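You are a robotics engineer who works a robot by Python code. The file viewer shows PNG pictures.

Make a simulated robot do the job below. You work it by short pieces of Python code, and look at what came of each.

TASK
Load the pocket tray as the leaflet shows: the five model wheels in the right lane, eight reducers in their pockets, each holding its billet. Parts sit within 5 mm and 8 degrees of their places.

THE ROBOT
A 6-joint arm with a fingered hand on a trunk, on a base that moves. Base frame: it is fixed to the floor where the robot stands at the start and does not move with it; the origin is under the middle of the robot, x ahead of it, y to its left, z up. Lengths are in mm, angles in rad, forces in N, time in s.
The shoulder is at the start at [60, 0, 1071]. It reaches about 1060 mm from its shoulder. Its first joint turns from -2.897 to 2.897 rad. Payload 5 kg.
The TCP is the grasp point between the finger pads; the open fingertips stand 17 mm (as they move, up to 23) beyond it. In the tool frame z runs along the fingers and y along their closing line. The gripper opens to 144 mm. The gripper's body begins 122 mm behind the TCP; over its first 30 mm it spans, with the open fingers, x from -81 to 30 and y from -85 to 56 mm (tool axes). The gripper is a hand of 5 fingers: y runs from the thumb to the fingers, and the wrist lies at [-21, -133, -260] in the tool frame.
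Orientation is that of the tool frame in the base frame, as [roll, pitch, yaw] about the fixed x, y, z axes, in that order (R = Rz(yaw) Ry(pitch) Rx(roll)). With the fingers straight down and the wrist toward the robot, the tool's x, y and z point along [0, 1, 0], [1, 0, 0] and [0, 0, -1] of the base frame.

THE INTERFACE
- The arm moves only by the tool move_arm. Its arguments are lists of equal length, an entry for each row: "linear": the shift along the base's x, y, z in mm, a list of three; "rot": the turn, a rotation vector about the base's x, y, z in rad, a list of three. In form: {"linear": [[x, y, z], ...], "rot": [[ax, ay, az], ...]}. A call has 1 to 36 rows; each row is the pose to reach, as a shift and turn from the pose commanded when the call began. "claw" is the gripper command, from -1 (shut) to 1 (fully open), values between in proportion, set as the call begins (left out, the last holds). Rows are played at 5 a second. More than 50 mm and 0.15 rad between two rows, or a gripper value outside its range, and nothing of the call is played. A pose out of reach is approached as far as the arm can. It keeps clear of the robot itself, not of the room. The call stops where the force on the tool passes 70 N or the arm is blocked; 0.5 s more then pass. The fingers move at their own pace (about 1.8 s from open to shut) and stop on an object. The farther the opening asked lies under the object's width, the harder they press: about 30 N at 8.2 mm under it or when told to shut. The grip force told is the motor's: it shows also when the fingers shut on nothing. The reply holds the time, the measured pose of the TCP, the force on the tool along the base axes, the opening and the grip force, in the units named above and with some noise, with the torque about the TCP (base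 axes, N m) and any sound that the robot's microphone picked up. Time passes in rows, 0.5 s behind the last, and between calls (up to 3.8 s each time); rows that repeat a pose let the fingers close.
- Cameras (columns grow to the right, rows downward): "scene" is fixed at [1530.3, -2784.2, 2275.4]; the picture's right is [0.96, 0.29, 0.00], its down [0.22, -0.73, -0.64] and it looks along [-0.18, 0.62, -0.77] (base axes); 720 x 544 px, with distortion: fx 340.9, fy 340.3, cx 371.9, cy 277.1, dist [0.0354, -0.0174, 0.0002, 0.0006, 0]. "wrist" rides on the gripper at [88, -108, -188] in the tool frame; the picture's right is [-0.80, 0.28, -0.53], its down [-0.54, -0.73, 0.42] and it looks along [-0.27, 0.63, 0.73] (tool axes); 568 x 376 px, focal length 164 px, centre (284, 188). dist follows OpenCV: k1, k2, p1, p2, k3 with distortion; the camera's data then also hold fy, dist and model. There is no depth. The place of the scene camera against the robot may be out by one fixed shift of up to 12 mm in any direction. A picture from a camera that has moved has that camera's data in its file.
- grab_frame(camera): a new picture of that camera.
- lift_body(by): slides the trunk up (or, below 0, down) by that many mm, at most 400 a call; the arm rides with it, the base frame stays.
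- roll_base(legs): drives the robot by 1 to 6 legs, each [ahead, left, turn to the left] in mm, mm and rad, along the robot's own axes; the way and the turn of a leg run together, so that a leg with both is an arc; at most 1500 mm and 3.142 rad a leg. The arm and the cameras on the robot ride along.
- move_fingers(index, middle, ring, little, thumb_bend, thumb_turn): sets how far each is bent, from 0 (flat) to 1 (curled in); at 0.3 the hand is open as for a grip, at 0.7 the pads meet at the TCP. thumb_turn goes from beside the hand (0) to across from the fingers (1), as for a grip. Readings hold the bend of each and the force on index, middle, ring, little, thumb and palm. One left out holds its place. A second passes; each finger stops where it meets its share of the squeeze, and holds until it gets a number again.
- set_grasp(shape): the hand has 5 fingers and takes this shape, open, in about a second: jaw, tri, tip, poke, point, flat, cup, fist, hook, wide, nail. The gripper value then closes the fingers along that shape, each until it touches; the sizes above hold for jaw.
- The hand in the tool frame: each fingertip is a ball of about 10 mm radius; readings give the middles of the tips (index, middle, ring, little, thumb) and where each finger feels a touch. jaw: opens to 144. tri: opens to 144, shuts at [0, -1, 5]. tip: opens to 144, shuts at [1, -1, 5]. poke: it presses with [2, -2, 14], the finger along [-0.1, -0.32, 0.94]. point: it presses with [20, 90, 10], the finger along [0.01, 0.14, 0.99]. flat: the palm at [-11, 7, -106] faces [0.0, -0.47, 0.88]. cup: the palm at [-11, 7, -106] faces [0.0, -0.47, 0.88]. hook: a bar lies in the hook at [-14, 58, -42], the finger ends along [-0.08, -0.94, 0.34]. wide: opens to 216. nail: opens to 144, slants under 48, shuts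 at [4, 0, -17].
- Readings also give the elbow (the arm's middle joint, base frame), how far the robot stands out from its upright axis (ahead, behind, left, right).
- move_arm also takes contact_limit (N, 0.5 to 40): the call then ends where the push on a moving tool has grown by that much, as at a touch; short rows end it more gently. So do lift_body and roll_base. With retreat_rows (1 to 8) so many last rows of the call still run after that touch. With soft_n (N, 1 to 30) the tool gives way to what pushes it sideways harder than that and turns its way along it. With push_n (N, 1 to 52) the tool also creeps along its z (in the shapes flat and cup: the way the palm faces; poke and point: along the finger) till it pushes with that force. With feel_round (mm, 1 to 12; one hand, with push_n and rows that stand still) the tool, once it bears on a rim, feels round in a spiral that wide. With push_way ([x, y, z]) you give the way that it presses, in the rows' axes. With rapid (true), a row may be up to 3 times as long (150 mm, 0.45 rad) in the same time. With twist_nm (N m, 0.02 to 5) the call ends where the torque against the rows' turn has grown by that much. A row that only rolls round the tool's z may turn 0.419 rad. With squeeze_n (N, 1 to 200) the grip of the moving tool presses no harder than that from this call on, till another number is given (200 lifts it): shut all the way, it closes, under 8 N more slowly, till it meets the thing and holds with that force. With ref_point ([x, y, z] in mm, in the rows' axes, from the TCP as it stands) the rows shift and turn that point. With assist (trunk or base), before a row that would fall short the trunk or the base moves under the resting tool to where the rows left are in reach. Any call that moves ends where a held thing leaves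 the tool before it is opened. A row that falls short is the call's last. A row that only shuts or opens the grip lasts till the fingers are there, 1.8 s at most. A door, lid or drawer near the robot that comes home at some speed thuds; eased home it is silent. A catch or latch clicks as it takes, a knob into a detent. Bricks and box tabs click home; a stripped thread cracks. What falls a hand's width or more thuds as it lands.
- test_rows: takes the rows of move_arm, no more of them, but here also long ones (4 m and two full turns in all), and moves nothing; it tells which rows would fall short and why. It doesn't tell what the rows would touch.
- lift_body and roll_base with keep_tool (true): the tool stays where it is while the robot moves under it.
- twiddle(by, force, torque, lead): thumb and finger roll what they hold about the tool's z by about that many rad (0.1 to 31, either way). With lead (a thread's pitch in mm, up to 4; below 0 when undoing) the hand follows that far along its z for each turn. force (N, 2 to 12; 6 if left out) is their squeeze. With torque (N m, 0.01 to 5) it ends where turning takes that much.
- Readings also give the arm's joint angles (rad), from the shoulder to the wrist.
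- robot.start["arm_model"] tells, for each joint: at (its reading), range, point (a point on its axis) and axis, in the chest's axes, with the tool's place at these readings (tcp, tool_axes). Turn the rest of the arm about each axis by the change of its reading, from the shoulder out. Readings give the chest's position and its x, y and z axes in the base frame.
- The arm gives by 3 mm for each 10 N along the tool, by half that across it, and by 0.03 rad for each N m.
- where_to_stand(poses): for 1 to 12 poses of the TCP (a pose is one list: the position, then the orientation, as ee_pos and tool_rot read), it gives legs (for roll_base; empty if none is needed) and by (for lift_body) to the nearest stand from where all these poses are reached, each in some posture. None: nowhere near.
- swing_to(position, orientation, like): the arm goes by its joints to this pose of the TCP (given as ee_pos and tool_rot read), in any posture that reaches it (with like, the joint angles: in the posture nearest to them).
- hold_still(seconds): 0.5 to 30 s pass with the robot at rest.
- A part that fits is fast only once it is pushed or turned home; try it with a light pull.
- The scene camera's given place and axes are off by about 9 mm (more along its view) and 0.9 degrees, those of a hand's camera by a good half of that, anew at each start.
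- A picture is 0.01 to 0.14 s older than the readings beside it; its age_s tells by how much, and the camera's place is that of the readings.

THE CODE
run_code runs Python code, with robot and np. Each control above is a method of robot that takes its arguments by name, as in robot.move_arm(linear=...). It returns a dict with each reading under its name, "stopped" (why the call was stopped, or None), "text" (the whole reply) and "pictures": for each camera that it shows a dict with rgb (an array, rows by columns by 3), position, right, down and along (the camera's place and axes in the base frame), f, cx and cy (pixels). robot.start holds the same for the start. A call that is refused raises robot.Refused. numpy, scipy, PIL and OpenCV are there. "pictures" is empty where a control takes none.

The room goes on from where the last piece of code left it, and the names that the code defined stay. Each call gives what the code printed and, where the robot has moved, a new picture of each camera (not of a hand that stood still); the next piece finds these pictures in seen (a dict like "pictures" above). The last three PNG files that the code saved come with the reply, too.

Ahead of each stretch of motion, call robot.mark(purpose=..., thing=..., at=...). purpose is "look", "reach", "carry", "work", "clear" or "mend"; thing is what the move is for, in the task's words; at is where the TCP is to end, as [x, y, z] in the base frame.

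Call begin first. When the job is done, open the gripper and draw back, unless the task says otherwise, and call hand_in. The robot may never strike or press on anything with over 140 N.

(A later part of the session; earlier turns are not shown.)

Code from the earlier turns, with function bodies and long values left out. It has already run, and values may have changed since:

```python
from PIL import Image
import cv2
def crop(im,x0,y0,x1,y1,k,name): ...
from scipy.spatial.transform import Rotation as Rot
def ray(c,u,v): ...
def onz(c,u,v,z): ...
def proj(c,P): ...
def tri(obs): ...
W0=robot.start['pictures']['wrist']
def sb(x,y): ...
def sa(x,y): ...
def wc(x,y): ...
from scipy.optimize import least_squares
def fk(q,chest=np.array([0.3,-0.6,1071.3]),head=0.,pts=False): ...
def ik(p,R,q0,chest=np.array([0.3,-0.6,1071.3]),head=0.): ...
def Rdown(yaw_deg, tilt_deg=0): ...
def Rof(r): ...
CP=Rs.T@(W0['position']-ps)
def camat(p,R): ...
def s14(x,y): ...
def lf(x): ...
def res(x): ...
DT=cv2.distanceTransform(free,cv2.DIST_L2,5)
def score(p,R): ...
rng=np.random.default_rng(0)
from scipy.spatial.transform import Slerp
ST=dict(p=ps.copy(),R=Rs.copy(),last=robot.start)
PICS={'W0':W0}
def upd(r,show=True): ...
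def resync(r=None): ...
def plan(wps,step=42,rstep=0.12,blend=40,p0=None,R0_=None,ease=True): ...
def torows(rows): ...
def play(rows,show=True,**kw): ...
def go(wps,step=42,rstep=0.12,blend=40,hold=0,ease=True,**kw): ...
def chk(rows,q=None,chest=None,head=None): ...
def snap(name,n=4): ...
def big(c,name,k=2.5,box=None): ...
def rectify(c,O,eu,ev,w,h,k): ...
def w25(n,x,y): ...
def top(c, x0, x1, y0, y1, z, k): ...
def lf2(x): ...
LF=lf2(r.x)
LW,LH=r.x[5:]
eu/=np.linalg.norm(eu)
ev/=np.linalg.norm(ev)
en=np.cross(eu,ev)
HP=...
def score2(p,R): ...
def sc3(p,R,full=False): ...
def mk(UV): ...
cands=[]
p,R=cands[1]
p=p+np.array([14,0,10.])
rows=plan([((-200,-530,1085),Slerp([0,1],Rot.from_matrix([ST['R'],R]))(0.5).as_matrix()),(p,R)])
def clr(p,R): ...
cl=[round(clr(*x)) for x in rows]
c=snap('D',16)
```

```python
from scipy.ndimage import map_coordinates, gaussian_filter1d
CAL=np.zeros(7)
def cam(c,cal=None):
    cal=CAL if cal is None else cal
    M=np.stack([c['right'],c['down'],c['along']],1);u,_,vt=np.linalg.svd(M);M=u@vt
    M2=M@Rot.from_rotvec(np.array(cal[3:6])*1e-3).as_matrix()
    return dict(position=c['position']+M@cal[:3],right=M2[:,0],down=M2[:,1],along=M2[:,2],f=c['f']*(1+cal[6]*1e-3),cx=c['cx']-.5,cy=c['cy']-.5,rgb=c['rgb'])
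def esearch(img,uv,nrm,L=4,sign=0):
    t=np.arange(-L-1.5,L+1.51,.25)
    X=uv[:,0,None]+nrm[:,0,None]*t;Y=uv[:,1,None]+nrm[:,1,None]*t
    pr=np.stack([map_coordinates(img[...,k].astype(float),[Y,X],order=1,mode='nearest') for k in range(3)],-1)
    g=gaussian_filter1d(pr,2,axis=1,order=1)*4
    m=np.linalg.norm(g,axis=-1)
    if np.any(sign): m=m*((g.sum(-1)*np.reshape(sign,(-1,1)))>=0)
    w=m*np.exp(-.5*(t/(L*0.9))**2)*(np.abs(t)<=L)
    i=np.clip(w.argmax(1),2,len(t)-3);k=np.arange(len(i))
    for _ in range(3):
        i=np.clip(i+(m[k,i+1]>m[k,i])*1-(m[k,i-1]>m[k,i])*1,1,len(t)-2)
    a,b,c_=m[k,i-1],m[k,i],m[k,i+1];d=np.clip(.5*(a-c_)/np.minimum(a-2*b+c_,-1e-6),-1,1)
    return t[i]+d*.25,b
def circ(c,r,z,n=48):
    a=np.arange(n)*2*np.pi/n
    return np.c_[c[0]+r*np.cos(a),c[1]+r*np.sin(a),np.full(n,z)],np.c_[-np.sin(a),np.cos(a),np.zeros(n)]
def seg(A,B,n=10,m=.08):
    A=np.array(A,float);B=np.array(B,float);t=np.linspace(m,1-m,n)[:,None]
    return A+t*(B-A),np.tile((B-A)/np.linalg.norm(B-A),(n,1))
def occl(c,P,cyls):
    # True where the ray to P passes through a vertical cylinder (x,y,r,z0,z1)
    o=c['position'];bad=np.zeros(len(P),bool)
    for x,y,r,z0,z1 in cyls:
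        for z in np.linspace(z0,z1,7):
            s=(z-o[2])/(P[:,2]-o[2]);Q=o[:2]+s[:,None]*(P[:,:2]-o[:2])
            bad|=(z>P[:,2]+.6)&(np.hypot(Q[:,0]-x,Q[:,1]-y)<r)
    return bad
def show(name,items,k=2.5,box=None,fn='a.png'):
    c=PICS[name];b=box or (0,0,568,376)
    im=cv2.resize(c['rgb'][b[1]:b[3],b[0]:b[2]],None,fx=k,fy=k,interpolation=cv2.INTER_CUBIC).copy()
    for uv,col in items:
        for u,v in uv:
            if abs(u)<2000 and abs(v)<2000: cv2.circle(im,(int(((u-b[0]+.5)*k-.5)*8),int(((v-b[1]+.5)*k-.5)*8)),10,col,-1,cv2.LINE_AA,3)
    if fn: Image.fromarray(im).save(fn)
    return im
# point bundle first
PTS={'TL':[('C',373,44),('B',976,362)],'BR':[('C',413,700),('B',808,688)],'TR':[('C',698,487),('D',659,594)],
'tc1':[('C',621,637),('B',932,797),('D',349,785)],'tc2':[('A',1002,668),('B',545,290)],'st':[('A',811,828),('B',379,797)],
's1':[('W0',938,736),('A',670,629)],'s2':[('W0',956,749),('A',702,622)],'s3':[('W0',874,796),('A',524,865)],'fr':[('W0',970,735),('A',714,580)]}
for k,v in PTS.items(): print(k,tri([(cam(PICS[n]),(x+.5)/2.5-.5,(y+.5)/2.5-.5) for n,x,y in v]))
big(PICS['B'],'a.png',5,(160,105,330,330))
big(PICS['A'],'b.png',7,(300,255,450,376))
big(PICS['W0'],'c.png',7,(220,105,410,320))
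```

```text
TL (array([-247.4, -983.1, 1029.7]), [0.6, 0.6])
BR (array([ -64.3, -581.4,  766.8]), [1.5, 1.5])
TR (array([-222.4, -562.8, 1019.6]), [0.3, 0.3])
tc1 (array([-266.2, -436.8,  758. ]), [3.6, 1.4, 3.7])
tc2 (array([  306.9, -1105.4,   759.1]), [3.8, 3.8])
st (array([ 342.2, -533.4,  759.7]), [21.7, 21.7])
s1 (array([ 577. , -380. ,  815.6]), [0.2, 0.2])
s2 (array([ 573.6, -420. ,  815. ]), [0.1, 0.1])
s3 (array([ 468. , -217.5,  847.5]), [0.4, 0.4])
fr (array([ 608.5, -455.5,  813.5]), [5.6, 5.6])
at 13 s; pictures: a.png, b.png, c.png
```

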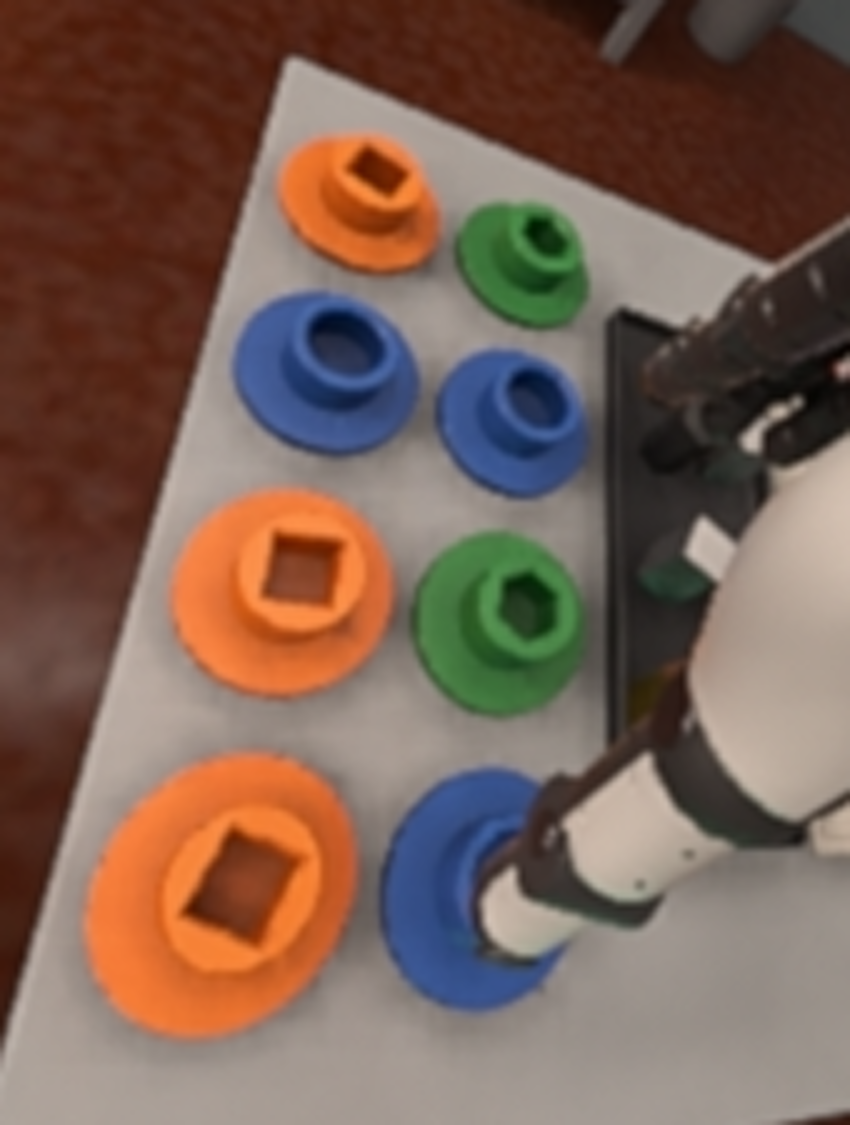

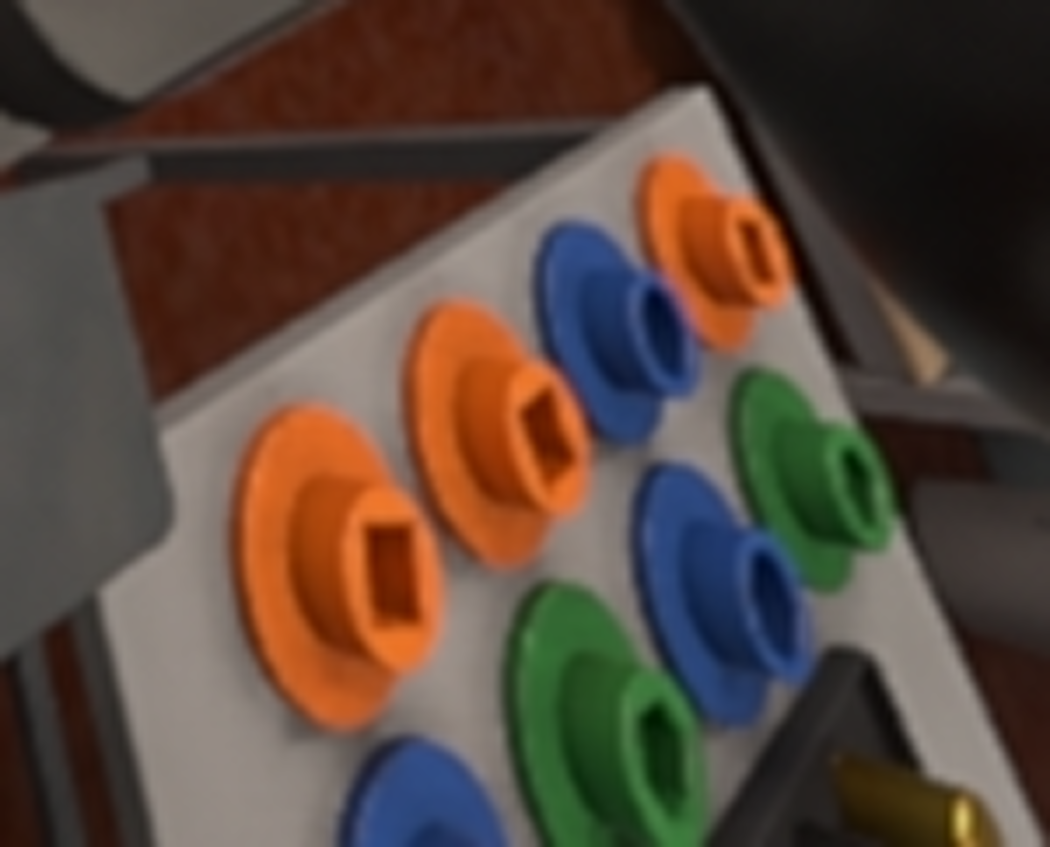

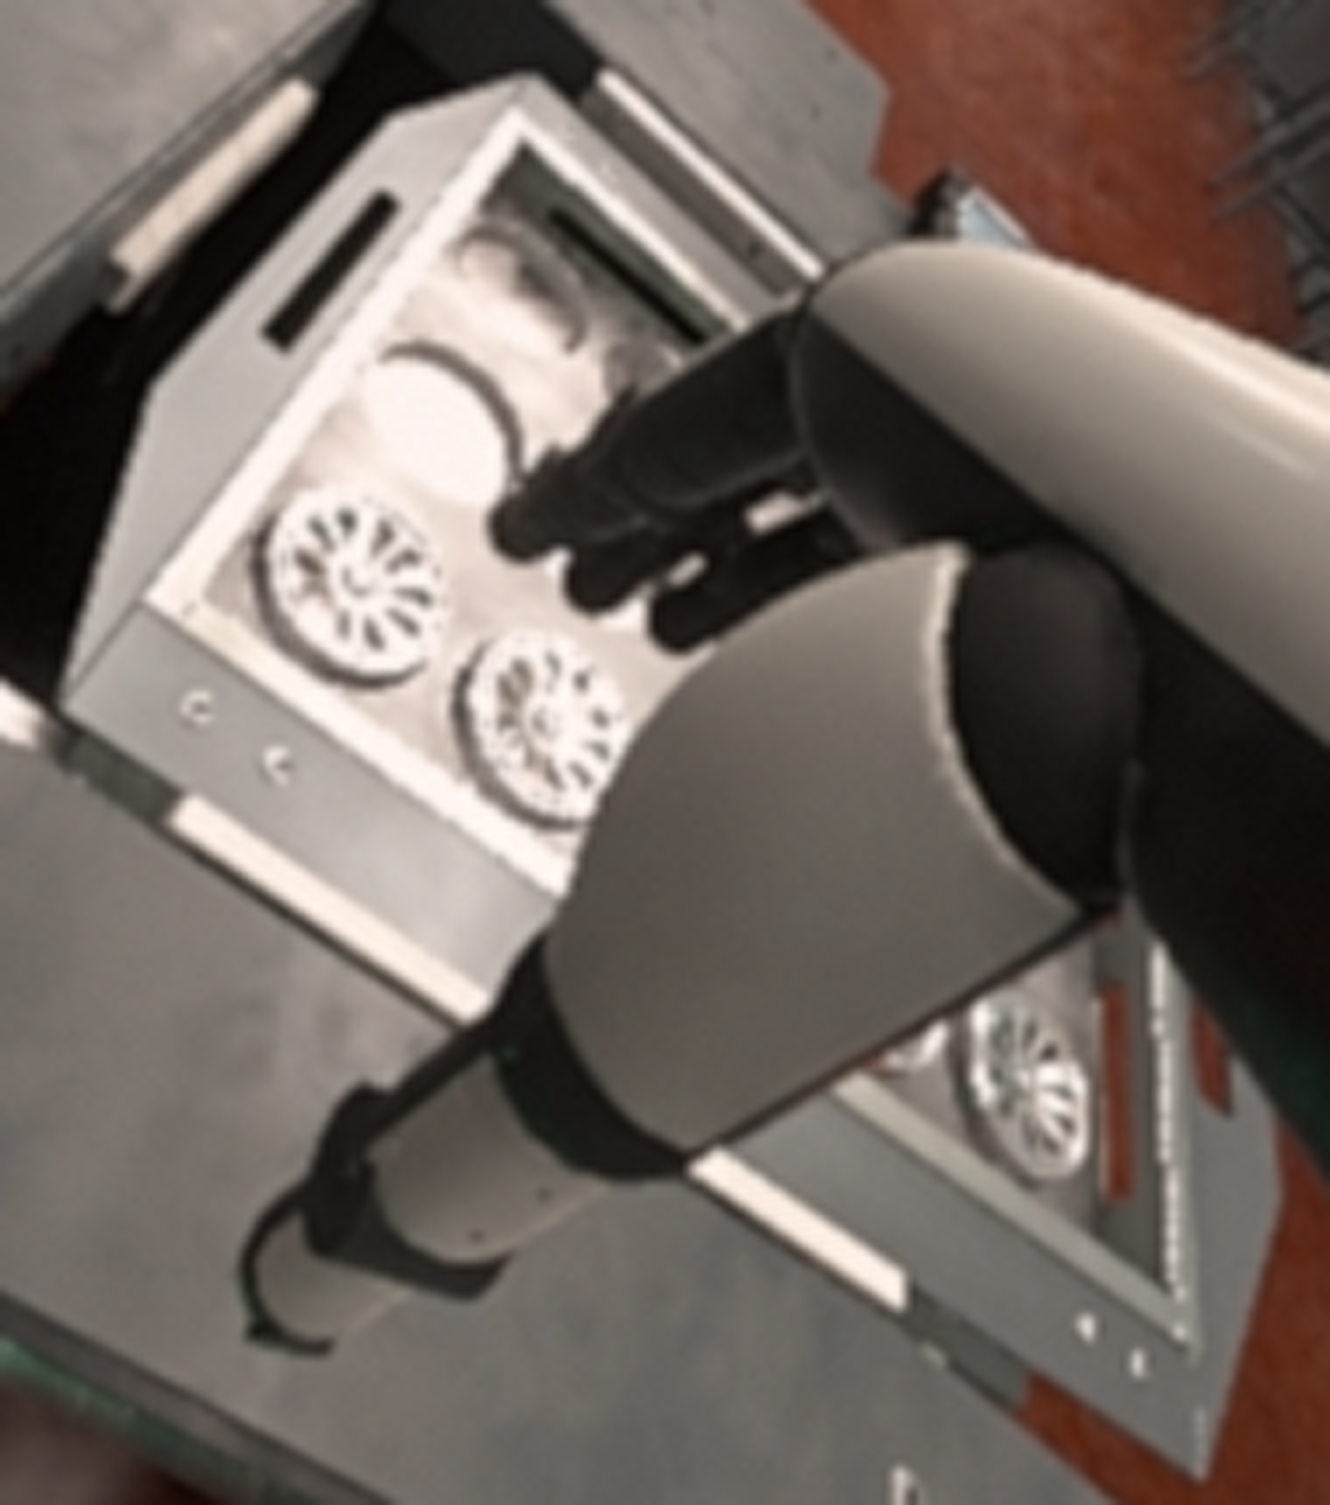

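```python
def vis(p,R,G):
    c=camat(np.array(p,float),R);uv=proj(c,G);ok=(uv[:,0]>0)&(uv[:,0]<567)&(uv[:,1]>0)&(uv[:,1]<375)&((G-c['position'])@c['along']>0)
    d=np.where(ok,DT[np.clip(uv[:,1],0,375).astype(int),np.clip(uv[:,0],0,567).astype(int)],0)
    return d.round().astype(int).tolist()
for x,y in [(30,445),(193,568),(250,645),(20,628),(116,783),(319,736)]: print(onz(cam(PICS['C']),x/2.5,y/2.5,825))
GB=np.array([[x,y,800] for x in(-45,30) for y in(-620,-720,-820,-930)]+[[x,y,780] for x in(140,260) for y in(-570,-970)],float)
for p,yaw,t in [((-20,-560,1030),-150,0),((0,-540,1030),-145,0),((0,-540,1030),-145,10),((40,-540,1020),-160,0),((0,-500,1030),-135,5)]:
    print(p,yaw,t,vis(p,Rdown(yaw,t),GB))
GT=np.array([[x+0.075*(y+130),y,778] for x in(720,855,990) for y in(-375,-255,-135,-15,105)],float)
for p,yaw,t in [((640,-420,960),-45,0),((700,-420,960),-40,0),((700,-250,940),-20,0),((730,-120,900),-10,0),((740,20,880),0,0)]:
    print(p,yaw,t,vis(p,Rdown(yaw,t),GT))
# station side and cart edge
for x,y in [(95,478),(400,655),(700,812),(920,935)]: print('side',onz(cam(W0),x/2.5,y/2.5,846))
print(onz(cam(PICS['A']),811/2.5,828/2.5,846),onz(cam(PICS['B']),379/2.5,797/2.5,846),onz(cam(PICS['B']),369/2.5,904/2.5,760))
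big(W0,'a.png',4,(0,170,400,376))
```

```text
[ -17.6 -837.3  825. ]
[ -21.3 -739.8  825. ]
[ -10.8 -683.4  825. ]
[  34.9 -748.9  825. ]
[  55.5 -663.9  825. ]
[   1.5 -614.9  825. ]
(-20, -560, 1030) -150 0 [55, 80, 103, 124, 67, 107, 136, 127, 77, 58, 4, 0]
(0, -540, 1030) -145 0 [58, 71, 92, 116, 71, 100, 121, 118, 97, 92, 49, 0]
(0, -540, 1030) -145 10 [55, 82, 100, 121, 70, 108, 131, 135, 75, 74, 0, 0]
(40, -540, 1020) -160 0 [54, 77, 107, 113, 67, 102, 136, 119, 71, 46, 32, 0]
(0, -500, 1030) -135 5 [60, 69, 83, 102, 82, 96, 110, 117, 114, 104, 40, 49]
(640, -420, 960) -45 0 [67, 128, 2, 0, 0, 94, 125, 9, 0, 0, 116, 111, 14, 0, 0]
(700, -420, 960) -40 0 [46, 109, 4, 0, 0, 81, 138, 26, 0, 0, 96, 131, 41, 0, 0]
(700, -250, 940) -20 0 [0, 32, 88, 97, 0, 10, 36, 89, 136, 45, 11, 45, 90, 101, 68]
(730, -120, 900) -10 0 [20, 0, 18, 82, 109, 0, 0, 19, 70, 132, 0, 0, 24, 69, 97]
(740, 20, 880) 0 0 [44, 48, 5, 7, 73, 12, 0, 0, 10, 46, 0, 0, 0, 4, 46]
side [441.9 453.6 846. ]
side [420.3 254.7 846. ]
side [401.3 -11.7 846. ]
side [ 375.9 -289.7  846. ]
[ 371.3 -455.2  846. ] [ 358.2 -555.9  846. ] [ 351.7 -487.1  760. ]
at 13 s; pictures: a.png
```

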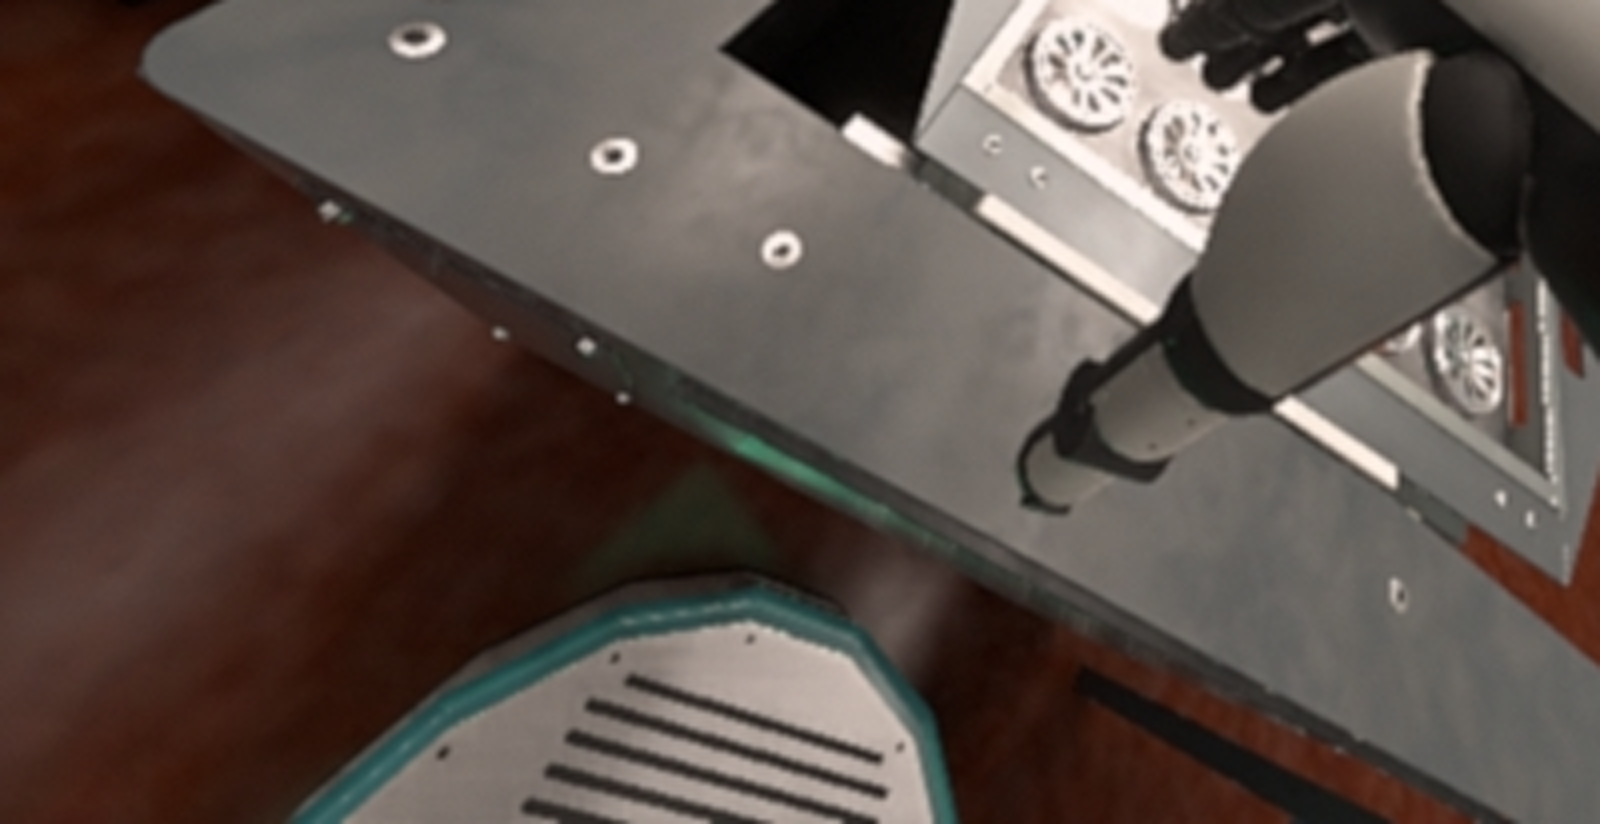

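```python
E=(np.array([0,-500,1040.]),Rdown(-135,5))
F=(np.array([690,-300,945.]),Rdown(-25))
r1=plan([((-200,-505,1070),Slerp([0,1],Rot.from_matrix([ST['R'],E[1]]))(0.4).as_matrix()),E]);print([round(clr(*x)) for x in r1])
r2=plan([((400,-480,1010),Rdown(-70)),F],p0=E[0],R0_=E[1],blend=120)
q=chk(r1);chk(r2,q)
robot.mark(purpose='reach',thing='model wheel',at=[705,-253,800])
play(r1);big(snap('E',6),'a.png')
play(r2);big(snap('F',6),'b.png')
```

```text
[42, 63, 66, 58, 40, 31, 54, 86, 112, 123]
err 0.0 maxdq 0.10 end [ 1.5 -0.1  0.   2.2 -1.1  0.9  1.1] min [ 1.5 -0.1  0.   1.7 -1.6  0.9  0.9] max [ 1.8  0.5  0.   2.2 -1.1  1.4  1.1]
err 0.0 maxdq 0.11 end [ 0.5  0.4  0.   1.6 -0.1  0.5 -0.2] min [ 0.5 -0.2  0.   1.6 -1.   0.5 -0.2] max [ 1.4  0.4  0.   2.2 -0.1  0.9  1.1]
t 15.6 stop None p [-1.9, -500.7, 1040.8] F [1.1, -0.2, -0.1] T [0.02, -0.03, -0.02] open 144.0 grip 0.0 ff [0.1, 0.0, 0.1, 0.0, 0.0, 0.0] {}
t 20.8 stop None p [692.3, -300.2, 944.8] F [-0.5, -0.5, 0.3] T [-0.04, -0.02, -0.03] open 144.0 grip 0.1 ff [0.1, 0.0, 0.0, 0.0, 0.0, 0.0] {}
at 21 s; pictures: scene, wrist, a.png, b.png
```

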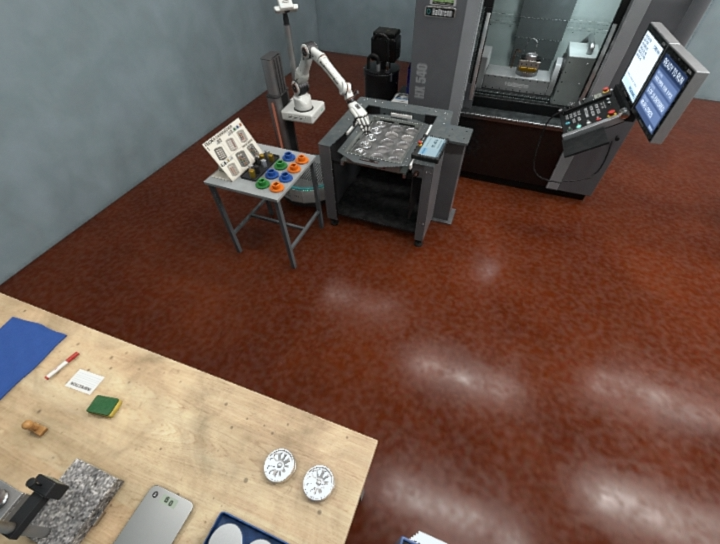

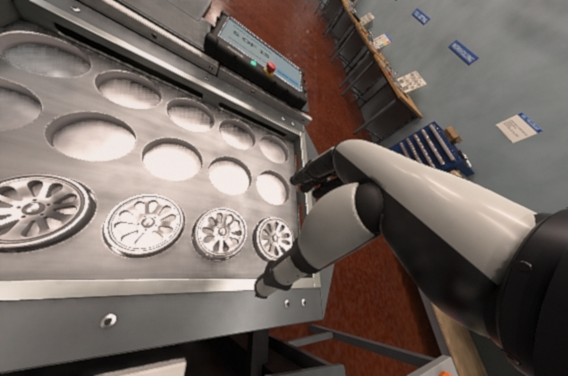

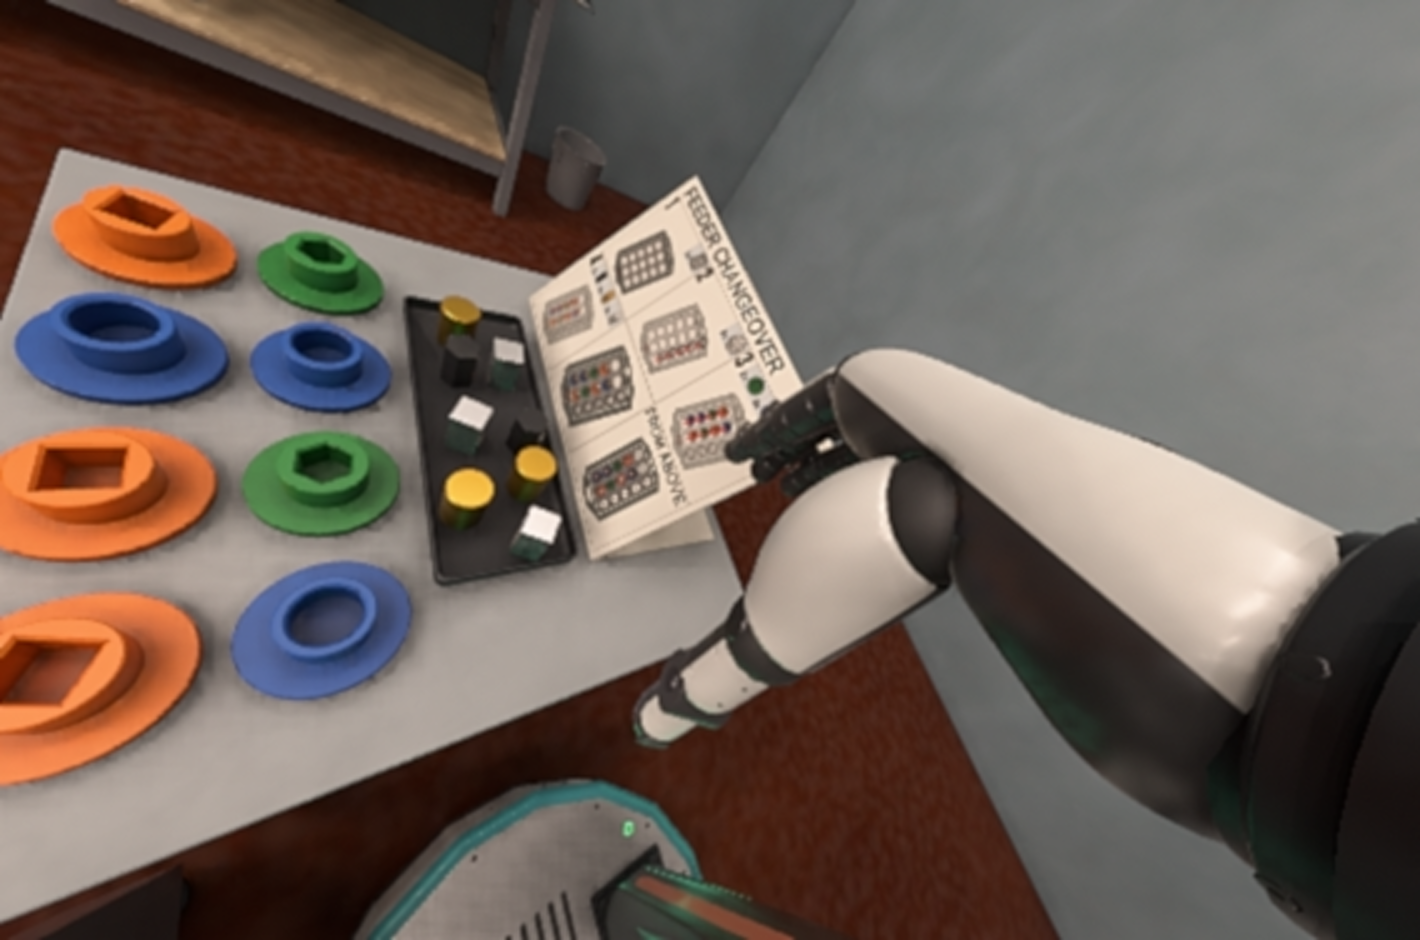

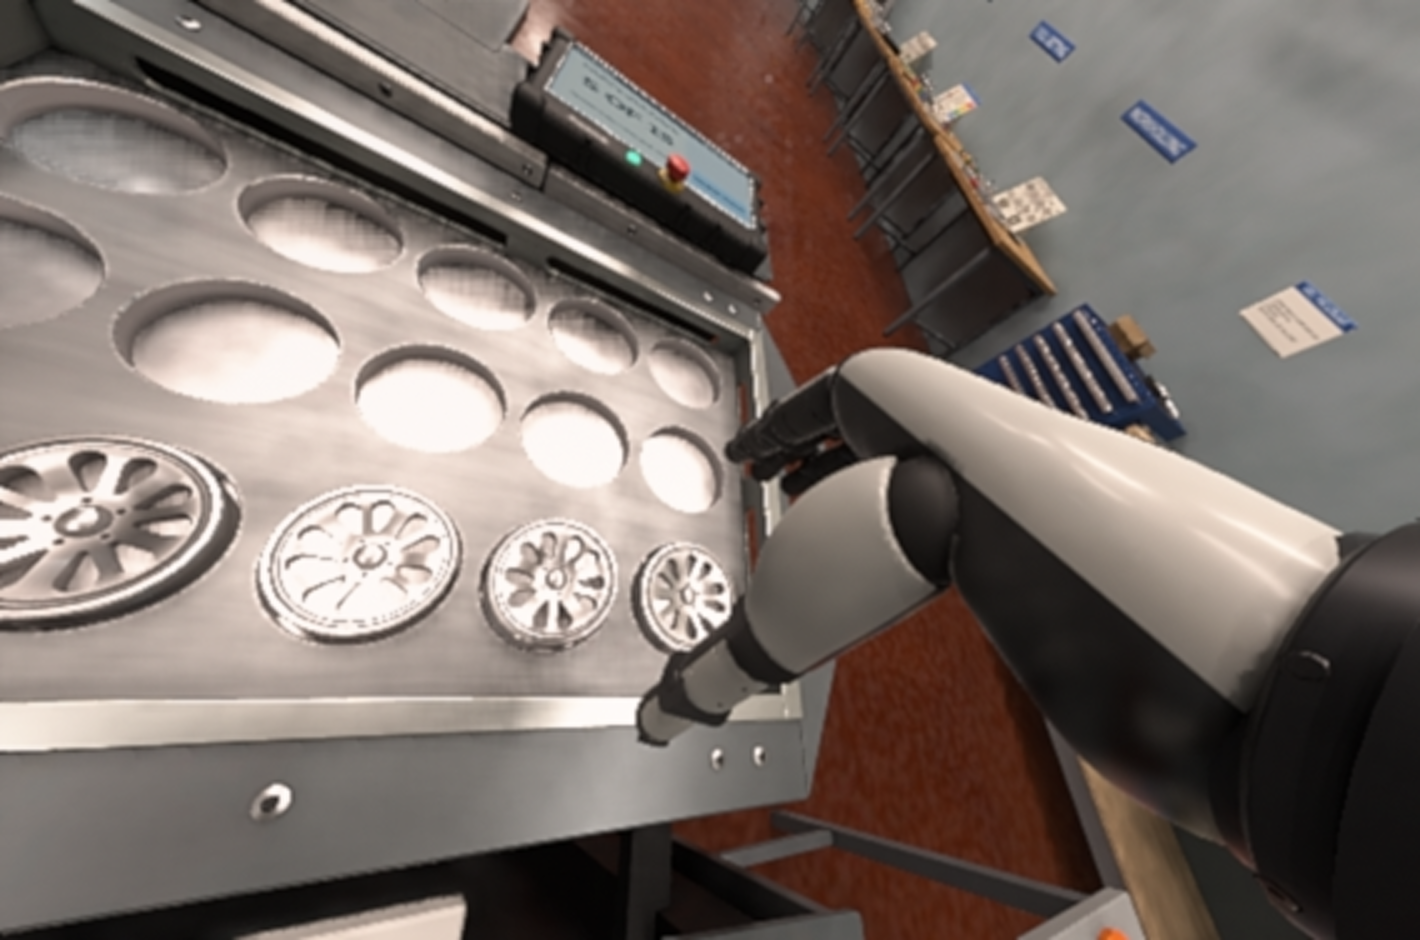

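```python
def fit(par,free,model,views,Ls=(5,3,2,1.5),pts=None,prior=None,minmag=4,masks=None,verbose=True,calkey=True):
    # model(par,view,cam)-> list of (P,T,visible,weight[,sign])
    par=dict(par);prior=prior or {};x0={k:par[k] for k in free}
    def C(par,v):
        c=cam(PICS[v],np.array([par.get('c%d'%i,CAL[i]) for i in range(7)]))
        if v+'_x' in par: c['position']=c['position']+np.array([par[v+'_x'],par[v+'_y'],par[v+'_z']])
        return c
    def flat(par,v,full=False):
        c=C(par,v);m=model(par,v,c if full else None)
        if not m: return c,None
        return c,m
    for L in Ls:
        D={}
        for v in views:
            c,m=flat(par,v,True)
            if m is None: continue
            P=np.vstack([a[0] for a in m]);T=np.vstack([a[1] for a in m]);ok=np.concatenate([np.broadcast_to(a[2],len(a[0])) for a in m]).copy();w=np.concatenate([np.full(len(a[0]),a[3]) for a in m])
            uv=proj(c,P);t=proj(c,P+T*.5)-uv;t/=np.linalg.norm(t,axis=1,keepdims=True)+1e-9;n=np.c_[-t[:,1],t[:,0]]
            ok&=((P-c['position'])@c['along']>20)&(uv[:,0]>3)&(uv[:,0]<564)&(uv[:,1]>3)&(uv[:,1]<372)
            dt=PICS[v].get('DT',DT)
            ok&=dt[np.clip(uv[:,1],0,375).astype(int),np.clip(uv[:,0],0,567).astype(int)]>2.5
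            I=np.where(ok)[0]
            if len(I)==0: continue
            off,mag=esearch(c['rgb'],uv[I],n[I],L)
            k=mag>minmag;I=I[k]
            D[v]=(I,uv[I]+n[I]*off[k,None],n[I],w[I])
        def res(x,sep=False):
            q=dict(par);q.update(zip(free,x));o={}
            for v,(I,e,n,w) in D.items():
                c,m=flat(q,v);P=np.vstack([a[0] for a in m])[I]
                o[v]=((proj(c,P)-e)*n).sum(1)*w
            if pts: o['pts']=pts(q,lambda v:C(q,v))
            o['prior']=np.array([(q[k]-x0[k])/s*.3 for k,s in prior.items() if k in free]+[0])
            return o if sep else np.concatenate(list(o.values()))
        r=least_squares(res,[par[k] for k in free],loss='soft_l1' if L>2 else 'cauchy',f_scale=.4,max_nfev=12,x_scale='jac')
        par.update(zip(free,r.x))
    o=res(r.x,True)
    if verbose: print({v:(len(a),round(float(np.median(np.abs(a))),2)) for v,a in o.items()})
    FIT['D']=D;FIT['uv']={v:proj(C(par,v),np.vstack([a[0] for a in flat(par,v)[1]])[D[v][0]]) for v in D}
    try: FIT['sd']=dict(zip(free,np.sqrt(np.diag(np.linalg.pinv(r.jac.T@r.jac)))*.3))
    except Exception: pass
    return par
FIT={}
def pp(par,keys=None): print({k:round(float(v),2) for k,v in par.items() if keys is None or k in keys})
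def wv(n,x,y,k=2.5,o=(0,0)): return (cam(PICS[n]),o[0]+(x+.5)/k-.5,o[1]+(y+.5)/k-.5)
for a,f in [((161,381),(226,341)),((364,399),(431,398)),((504,412),(574,439)),((606,422),(681,470)),((201,251),(320,224)),((593,338),(684,374))]:
    print(tri([wv('A',*a),wv('F',*f)]))
for a,f,w in [((112,550),(84,518),(745,520)),((357,536),(371,554),None),((517,529),(556,577),None),((630,524),(688,594),(918,650))]:
    print('wheel',tri([wv('A',*a),wv('F',*f)]+([wv('W0',*w)] if w else [])))
REDN=['B1','O1','G1','O2','B2','B3','G2','O3']
redE=[(326,617),(40,672),(324,463),(80,468),(324,346),(116,318),(320,250),(138,208)]
redB=[None,(242,887),(530,604),(303,569),(535,397),(345,341),(545,233),(376,170)]
for n,e,b in zip(REDN,redE,redB):
    if b: print(n,tri([wv('E',*e),wv('B',*b,5,(160,105))]))
print(onz(*wv('E',326,617),795))
```

```text
(array([862.3, -23.4, 789.8]), [0.9, 0.9])
(array([ 856.3, -142.3,  787. ]), [0.8, 0.8])
(array([ 924. , -289.7,  664.2]), [0.8, 0.8])
(array([ 858.6, -396.2,  752.9]), [0.9, 0.9])
(array([1012.1,  -30.8,  779. ]), [0.9, 0.9])
(array([ 990.4, -398. ,  771.2]), [1.3, 1.3])
wheel (array([733.5, -10.5, 782.1]), [0.7, 1.2, 0.8])
wheel (array([ 722. , -135. ,  791.8]), [0.6, 0.6])
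wheel (array([ 725.9, -266. ,  741.4]), [0.8, 0.8])
wheel (array([ 701.3, -376.6,  790.3]), [0.7, 3.7, 3.0])
O1 (array([ 278.9, -594.4,  794.4]), [0.0, 0.0])
G1 (array([ 150.2, -715.6,  799.7]), [1.1, 1.1])
O2 (array([ 269.2, -724.8,  798.1]), [0.8, 0.8])
B2 (array([ 139.4, -849.6,  793.6]), [0.5, 0.5])
B3 (array([ 258.3, -857.7,  797.4]), [0.7, 0.7])
G2 (array([ 131.1, -978.1,  799.9]), [1.2, 1.2])
O3 (array([ 249.1, -987.4,  798.4]), [0.5, 0.5])
[ 160.9 -584.5  795. ]
at 21 s; pictures: none, as the robot has not moved
```

```python
par={'c%d'%i:0. for i in range(7)}
par.update(tx=855.,ty=-145.,tyaw=-4.8,px=138.,py=122.,pr=53.,tz=778.,pd=18.)
par.update(cz=760.,fr=50.,ft=6.,br=28.,bh=36.)
for n,p in zip(REDN,[(161,-584),(279,-594),(150,-715),(269,-725),(139,-849),(258,-857),(131,-978),(249,-987)]): par[n+'x'],par[n+'y']=map(float,p)
par.update(lx=-101.,ly=-1000.,lz=766.,lyaw=-5.1,llean=29.7,lw=420.,lh=297.)
par.update(kx=351.,ky=-487.,kyaw=-4.7,kw=620.,kl=620.)
def pocket(par,i,j):  # lane i 0..2, row j 1..5
    a=np.radians(par['tyaw']);ex=np.array([np.cos(a),np.sin(a)]);ey=np.array([-np.sin(a),np.cos(a)])
    return np.array([par['tx'],par['ty']])+(i-1)*par['px']*ex+(j-3)*par['py']*ey
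def m_tray(par,v,c):
    o=[]
    for i in (1,2):
        for j in range(1,6):
            if v=='W0' and j<5: continue
            P,T=circ(pocket(par,i,j),par['pr'],par['tz'],32);ok=True
            if v=='W0' and c is not None: ok=((P[:,:2]-pocket(par,i,j))@np.array([.6,-.8]))>0
            o.append((P,T,ok,1.))
    return o
def m_red(par,v,c,names=REDN):
    o=[];cy=[(par[n+'x'],par[n+'y'],par['br']+1.5,par['cz']+par['ft'],par['cz']+par['bh']) for n in names]
    for n in names:
        ce=np.array([par[n+'x'],par[n+'y']])
        for r,z,mode in [(par['fr'],par['cz']+par['ft'],'far'),(par['fr'],par['cz']+1,'near'),(par['br'],par['cz']+par['bh'],'all')]:
            P,T=circ(ce,r,z,24);ok=True
            if c is not None:
                nn=np.c_[T[:,1],-T[:,0]];d=c['position'][:2]-P[:,:2];fac=(nn*d).sum(1)/np.linalg.norm(d,axis=1)
                ok=~occl(c,P,cy)
                if mode=='far': ok&=fac<0
                if mode=='near': ok&=fac>0.1
            o.append((P,T,ok,.6 if mode=='near' else 1.))
    return o
def leaf(par): return lf2(np.array([par['lx'],par['ly'],par['lz'],np.radians(par['lyaw']),np.radians(par['llean']),par['lw'],par['lh']]))
def cart(par):
    a=np.radians(par['kyaw']);ex=np.array([np.cos(a),np.sin(a),0]);ey=np.array([-np.sin(a),np.cos(a),0]);K=np.array([par['kx'],par['ky'],par['cz']])
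    return [K,K-ex*par['kw'],K-ex*par['kw']-ey*par['kl'],K-ey*par['kl']]
def m_leaf(par,v,c):
    L=leaf(par);o=[]
    for i in range(4):
        P,T=seg(L[i],L[(i+1)%4],24,.02);o.append((P,T,not(v=='B' and i!=2) and i!=3,1.))
    return o
def m_cart(par,v,c):
    K=cart(par);o=[]
    o.append(seg(K[0],K[1],20)+(v in 'BE',1.))
    o.append(seg(K[0],K[3],20)+(v in 'BE',1.))
    o.append(seg(K[3],K[3]+.4*(K[2]-K[3]),10)+(v in 'ABE',1.))
    o.append(seg(K[1],K[1]+.15*(K[2]-K[1]),8)+(v in 'BCD',1.))
    o.append(seg(K[1],K[1]+.35*(K[0]-K[1]),10)+(v in 'CD',1.))
    return o
def model(par,v,c):
    o=[]
    if v in('W0','A','F'): o+=m_tray(par,v,c)
    if v in('A','B','E'): o+=m_red(par,v,c)
    if v in('B','C','D','E'): o+=m_leaf(par,v,c)+m_cart(par,v,c)
    return o
SP={'s1':[('W0',1087/7+220,1328/7+105),('A',670/2.5,629/2.5),('F',717/2.5,759/2.5)],'s2':[('W0',1137/7+220,1362/7+105),('A',702/2.5,622/2.5),('F',759/2.5,756/2.5)],
's3':[('W0',874/2.5,796/2.5),('A',524/2.5,865/2.5)],'s4':[('A',347/2.5,706/2.5),('F',271/2.5,802/2.5)],'s5':[('A',602/2.5,260/2.5),('F',708/2.5,296/2.5)],'s6':[('A',626/2.5,266/2.5),('F',733/2.5,310/2.5)],
'w4':[('W0',545/7+220,718/7+105),('A',112/2.5,550/2.5),('F',84/2.5,518/2.5)],'w1':[('W0',1027/7+220,1090/7+105),('A',630/2.5,524/2.5),('F',688/2.5,594/2.5)]}
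def ptsres(q,C):
    o=[]
    for k,v in SP.items():
        ob=[(C(n),x-.4,y-.4) for n,x,y in v];P,_=tri(ob)
        for c,x,y in ob: o+=list((proj(c,P)[0]-[x,y])*1.5)
    return np.array(o)
VS=['W0','A','B','C','D','E','F']
free=[k for k in par if k not in('pd','c6') and not(k[0]=='c' and k[1].isdigit())]
par=fit(par,free,model,VS,Ls=(7,5,3));pp(par)
ims=[show(v,[(FIT['uv'][v],(0,255,0)),(FIT['D'][v][1],(255,0,0))],fn=f) for v,f in (('F','a.png'),('E','b.png'),('A','c.png'))]
```

```text
{'W0': (25, 1.08), 'A': (569, 0.51), 'B': (412, 0.37), 'C': (86, 0.52), 'D': (22, 0.3), 'E': (441, 0.51), 'F': (294, 0.39), 'prior': (1, 0.0)}
{'c0': 0.0, 'c1': 0.0, 'c2': 0.0, 'c3': 0.0, 'c4': 0.0, 'c5': 0.0, 'c6': 0.0, 'tx': 863.16, 'ty': -145.07, 'tyaw': -4.32, 'px': 142.82, 'py': 121.06, 'pr': 53.29, 'tz': 779.43, 'pd': 18.0, 'cz': 758.22, 'fr': 51.6, 'ft': 10.46, 'br': 19.95, 'bh': 41.91, 'B1x': 160.46, 'B1y': -585.3, 'O1x': 278.79, 'O1y': -595.01, 'G1x': 150.17, 'G1y': -714.86, 'O2x': 267.78, 'O2y': -724.68, 'B2x': 140.51, 'B2y': -844.97, 'B3x': 258.04, 'B3y': -853.53, 'G2x': 128.26, 'G2y': -977.96, 'O3x': 249.4, 'O3y': -987.31, 'lx': 277.28, 'ly': -1040.5, 'lz': 87.25, 'lyaw': -5.18, 'llean': 29.66, 'lw': 427.16, 'lh': 1078.26, 'kx': 354.08, 'ky': -485.92, 'kyaw': -4.63, 'kw': 621.87, 'kl': 619.63}
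at 21 s; pictures: a.png, b.png, c.png
```

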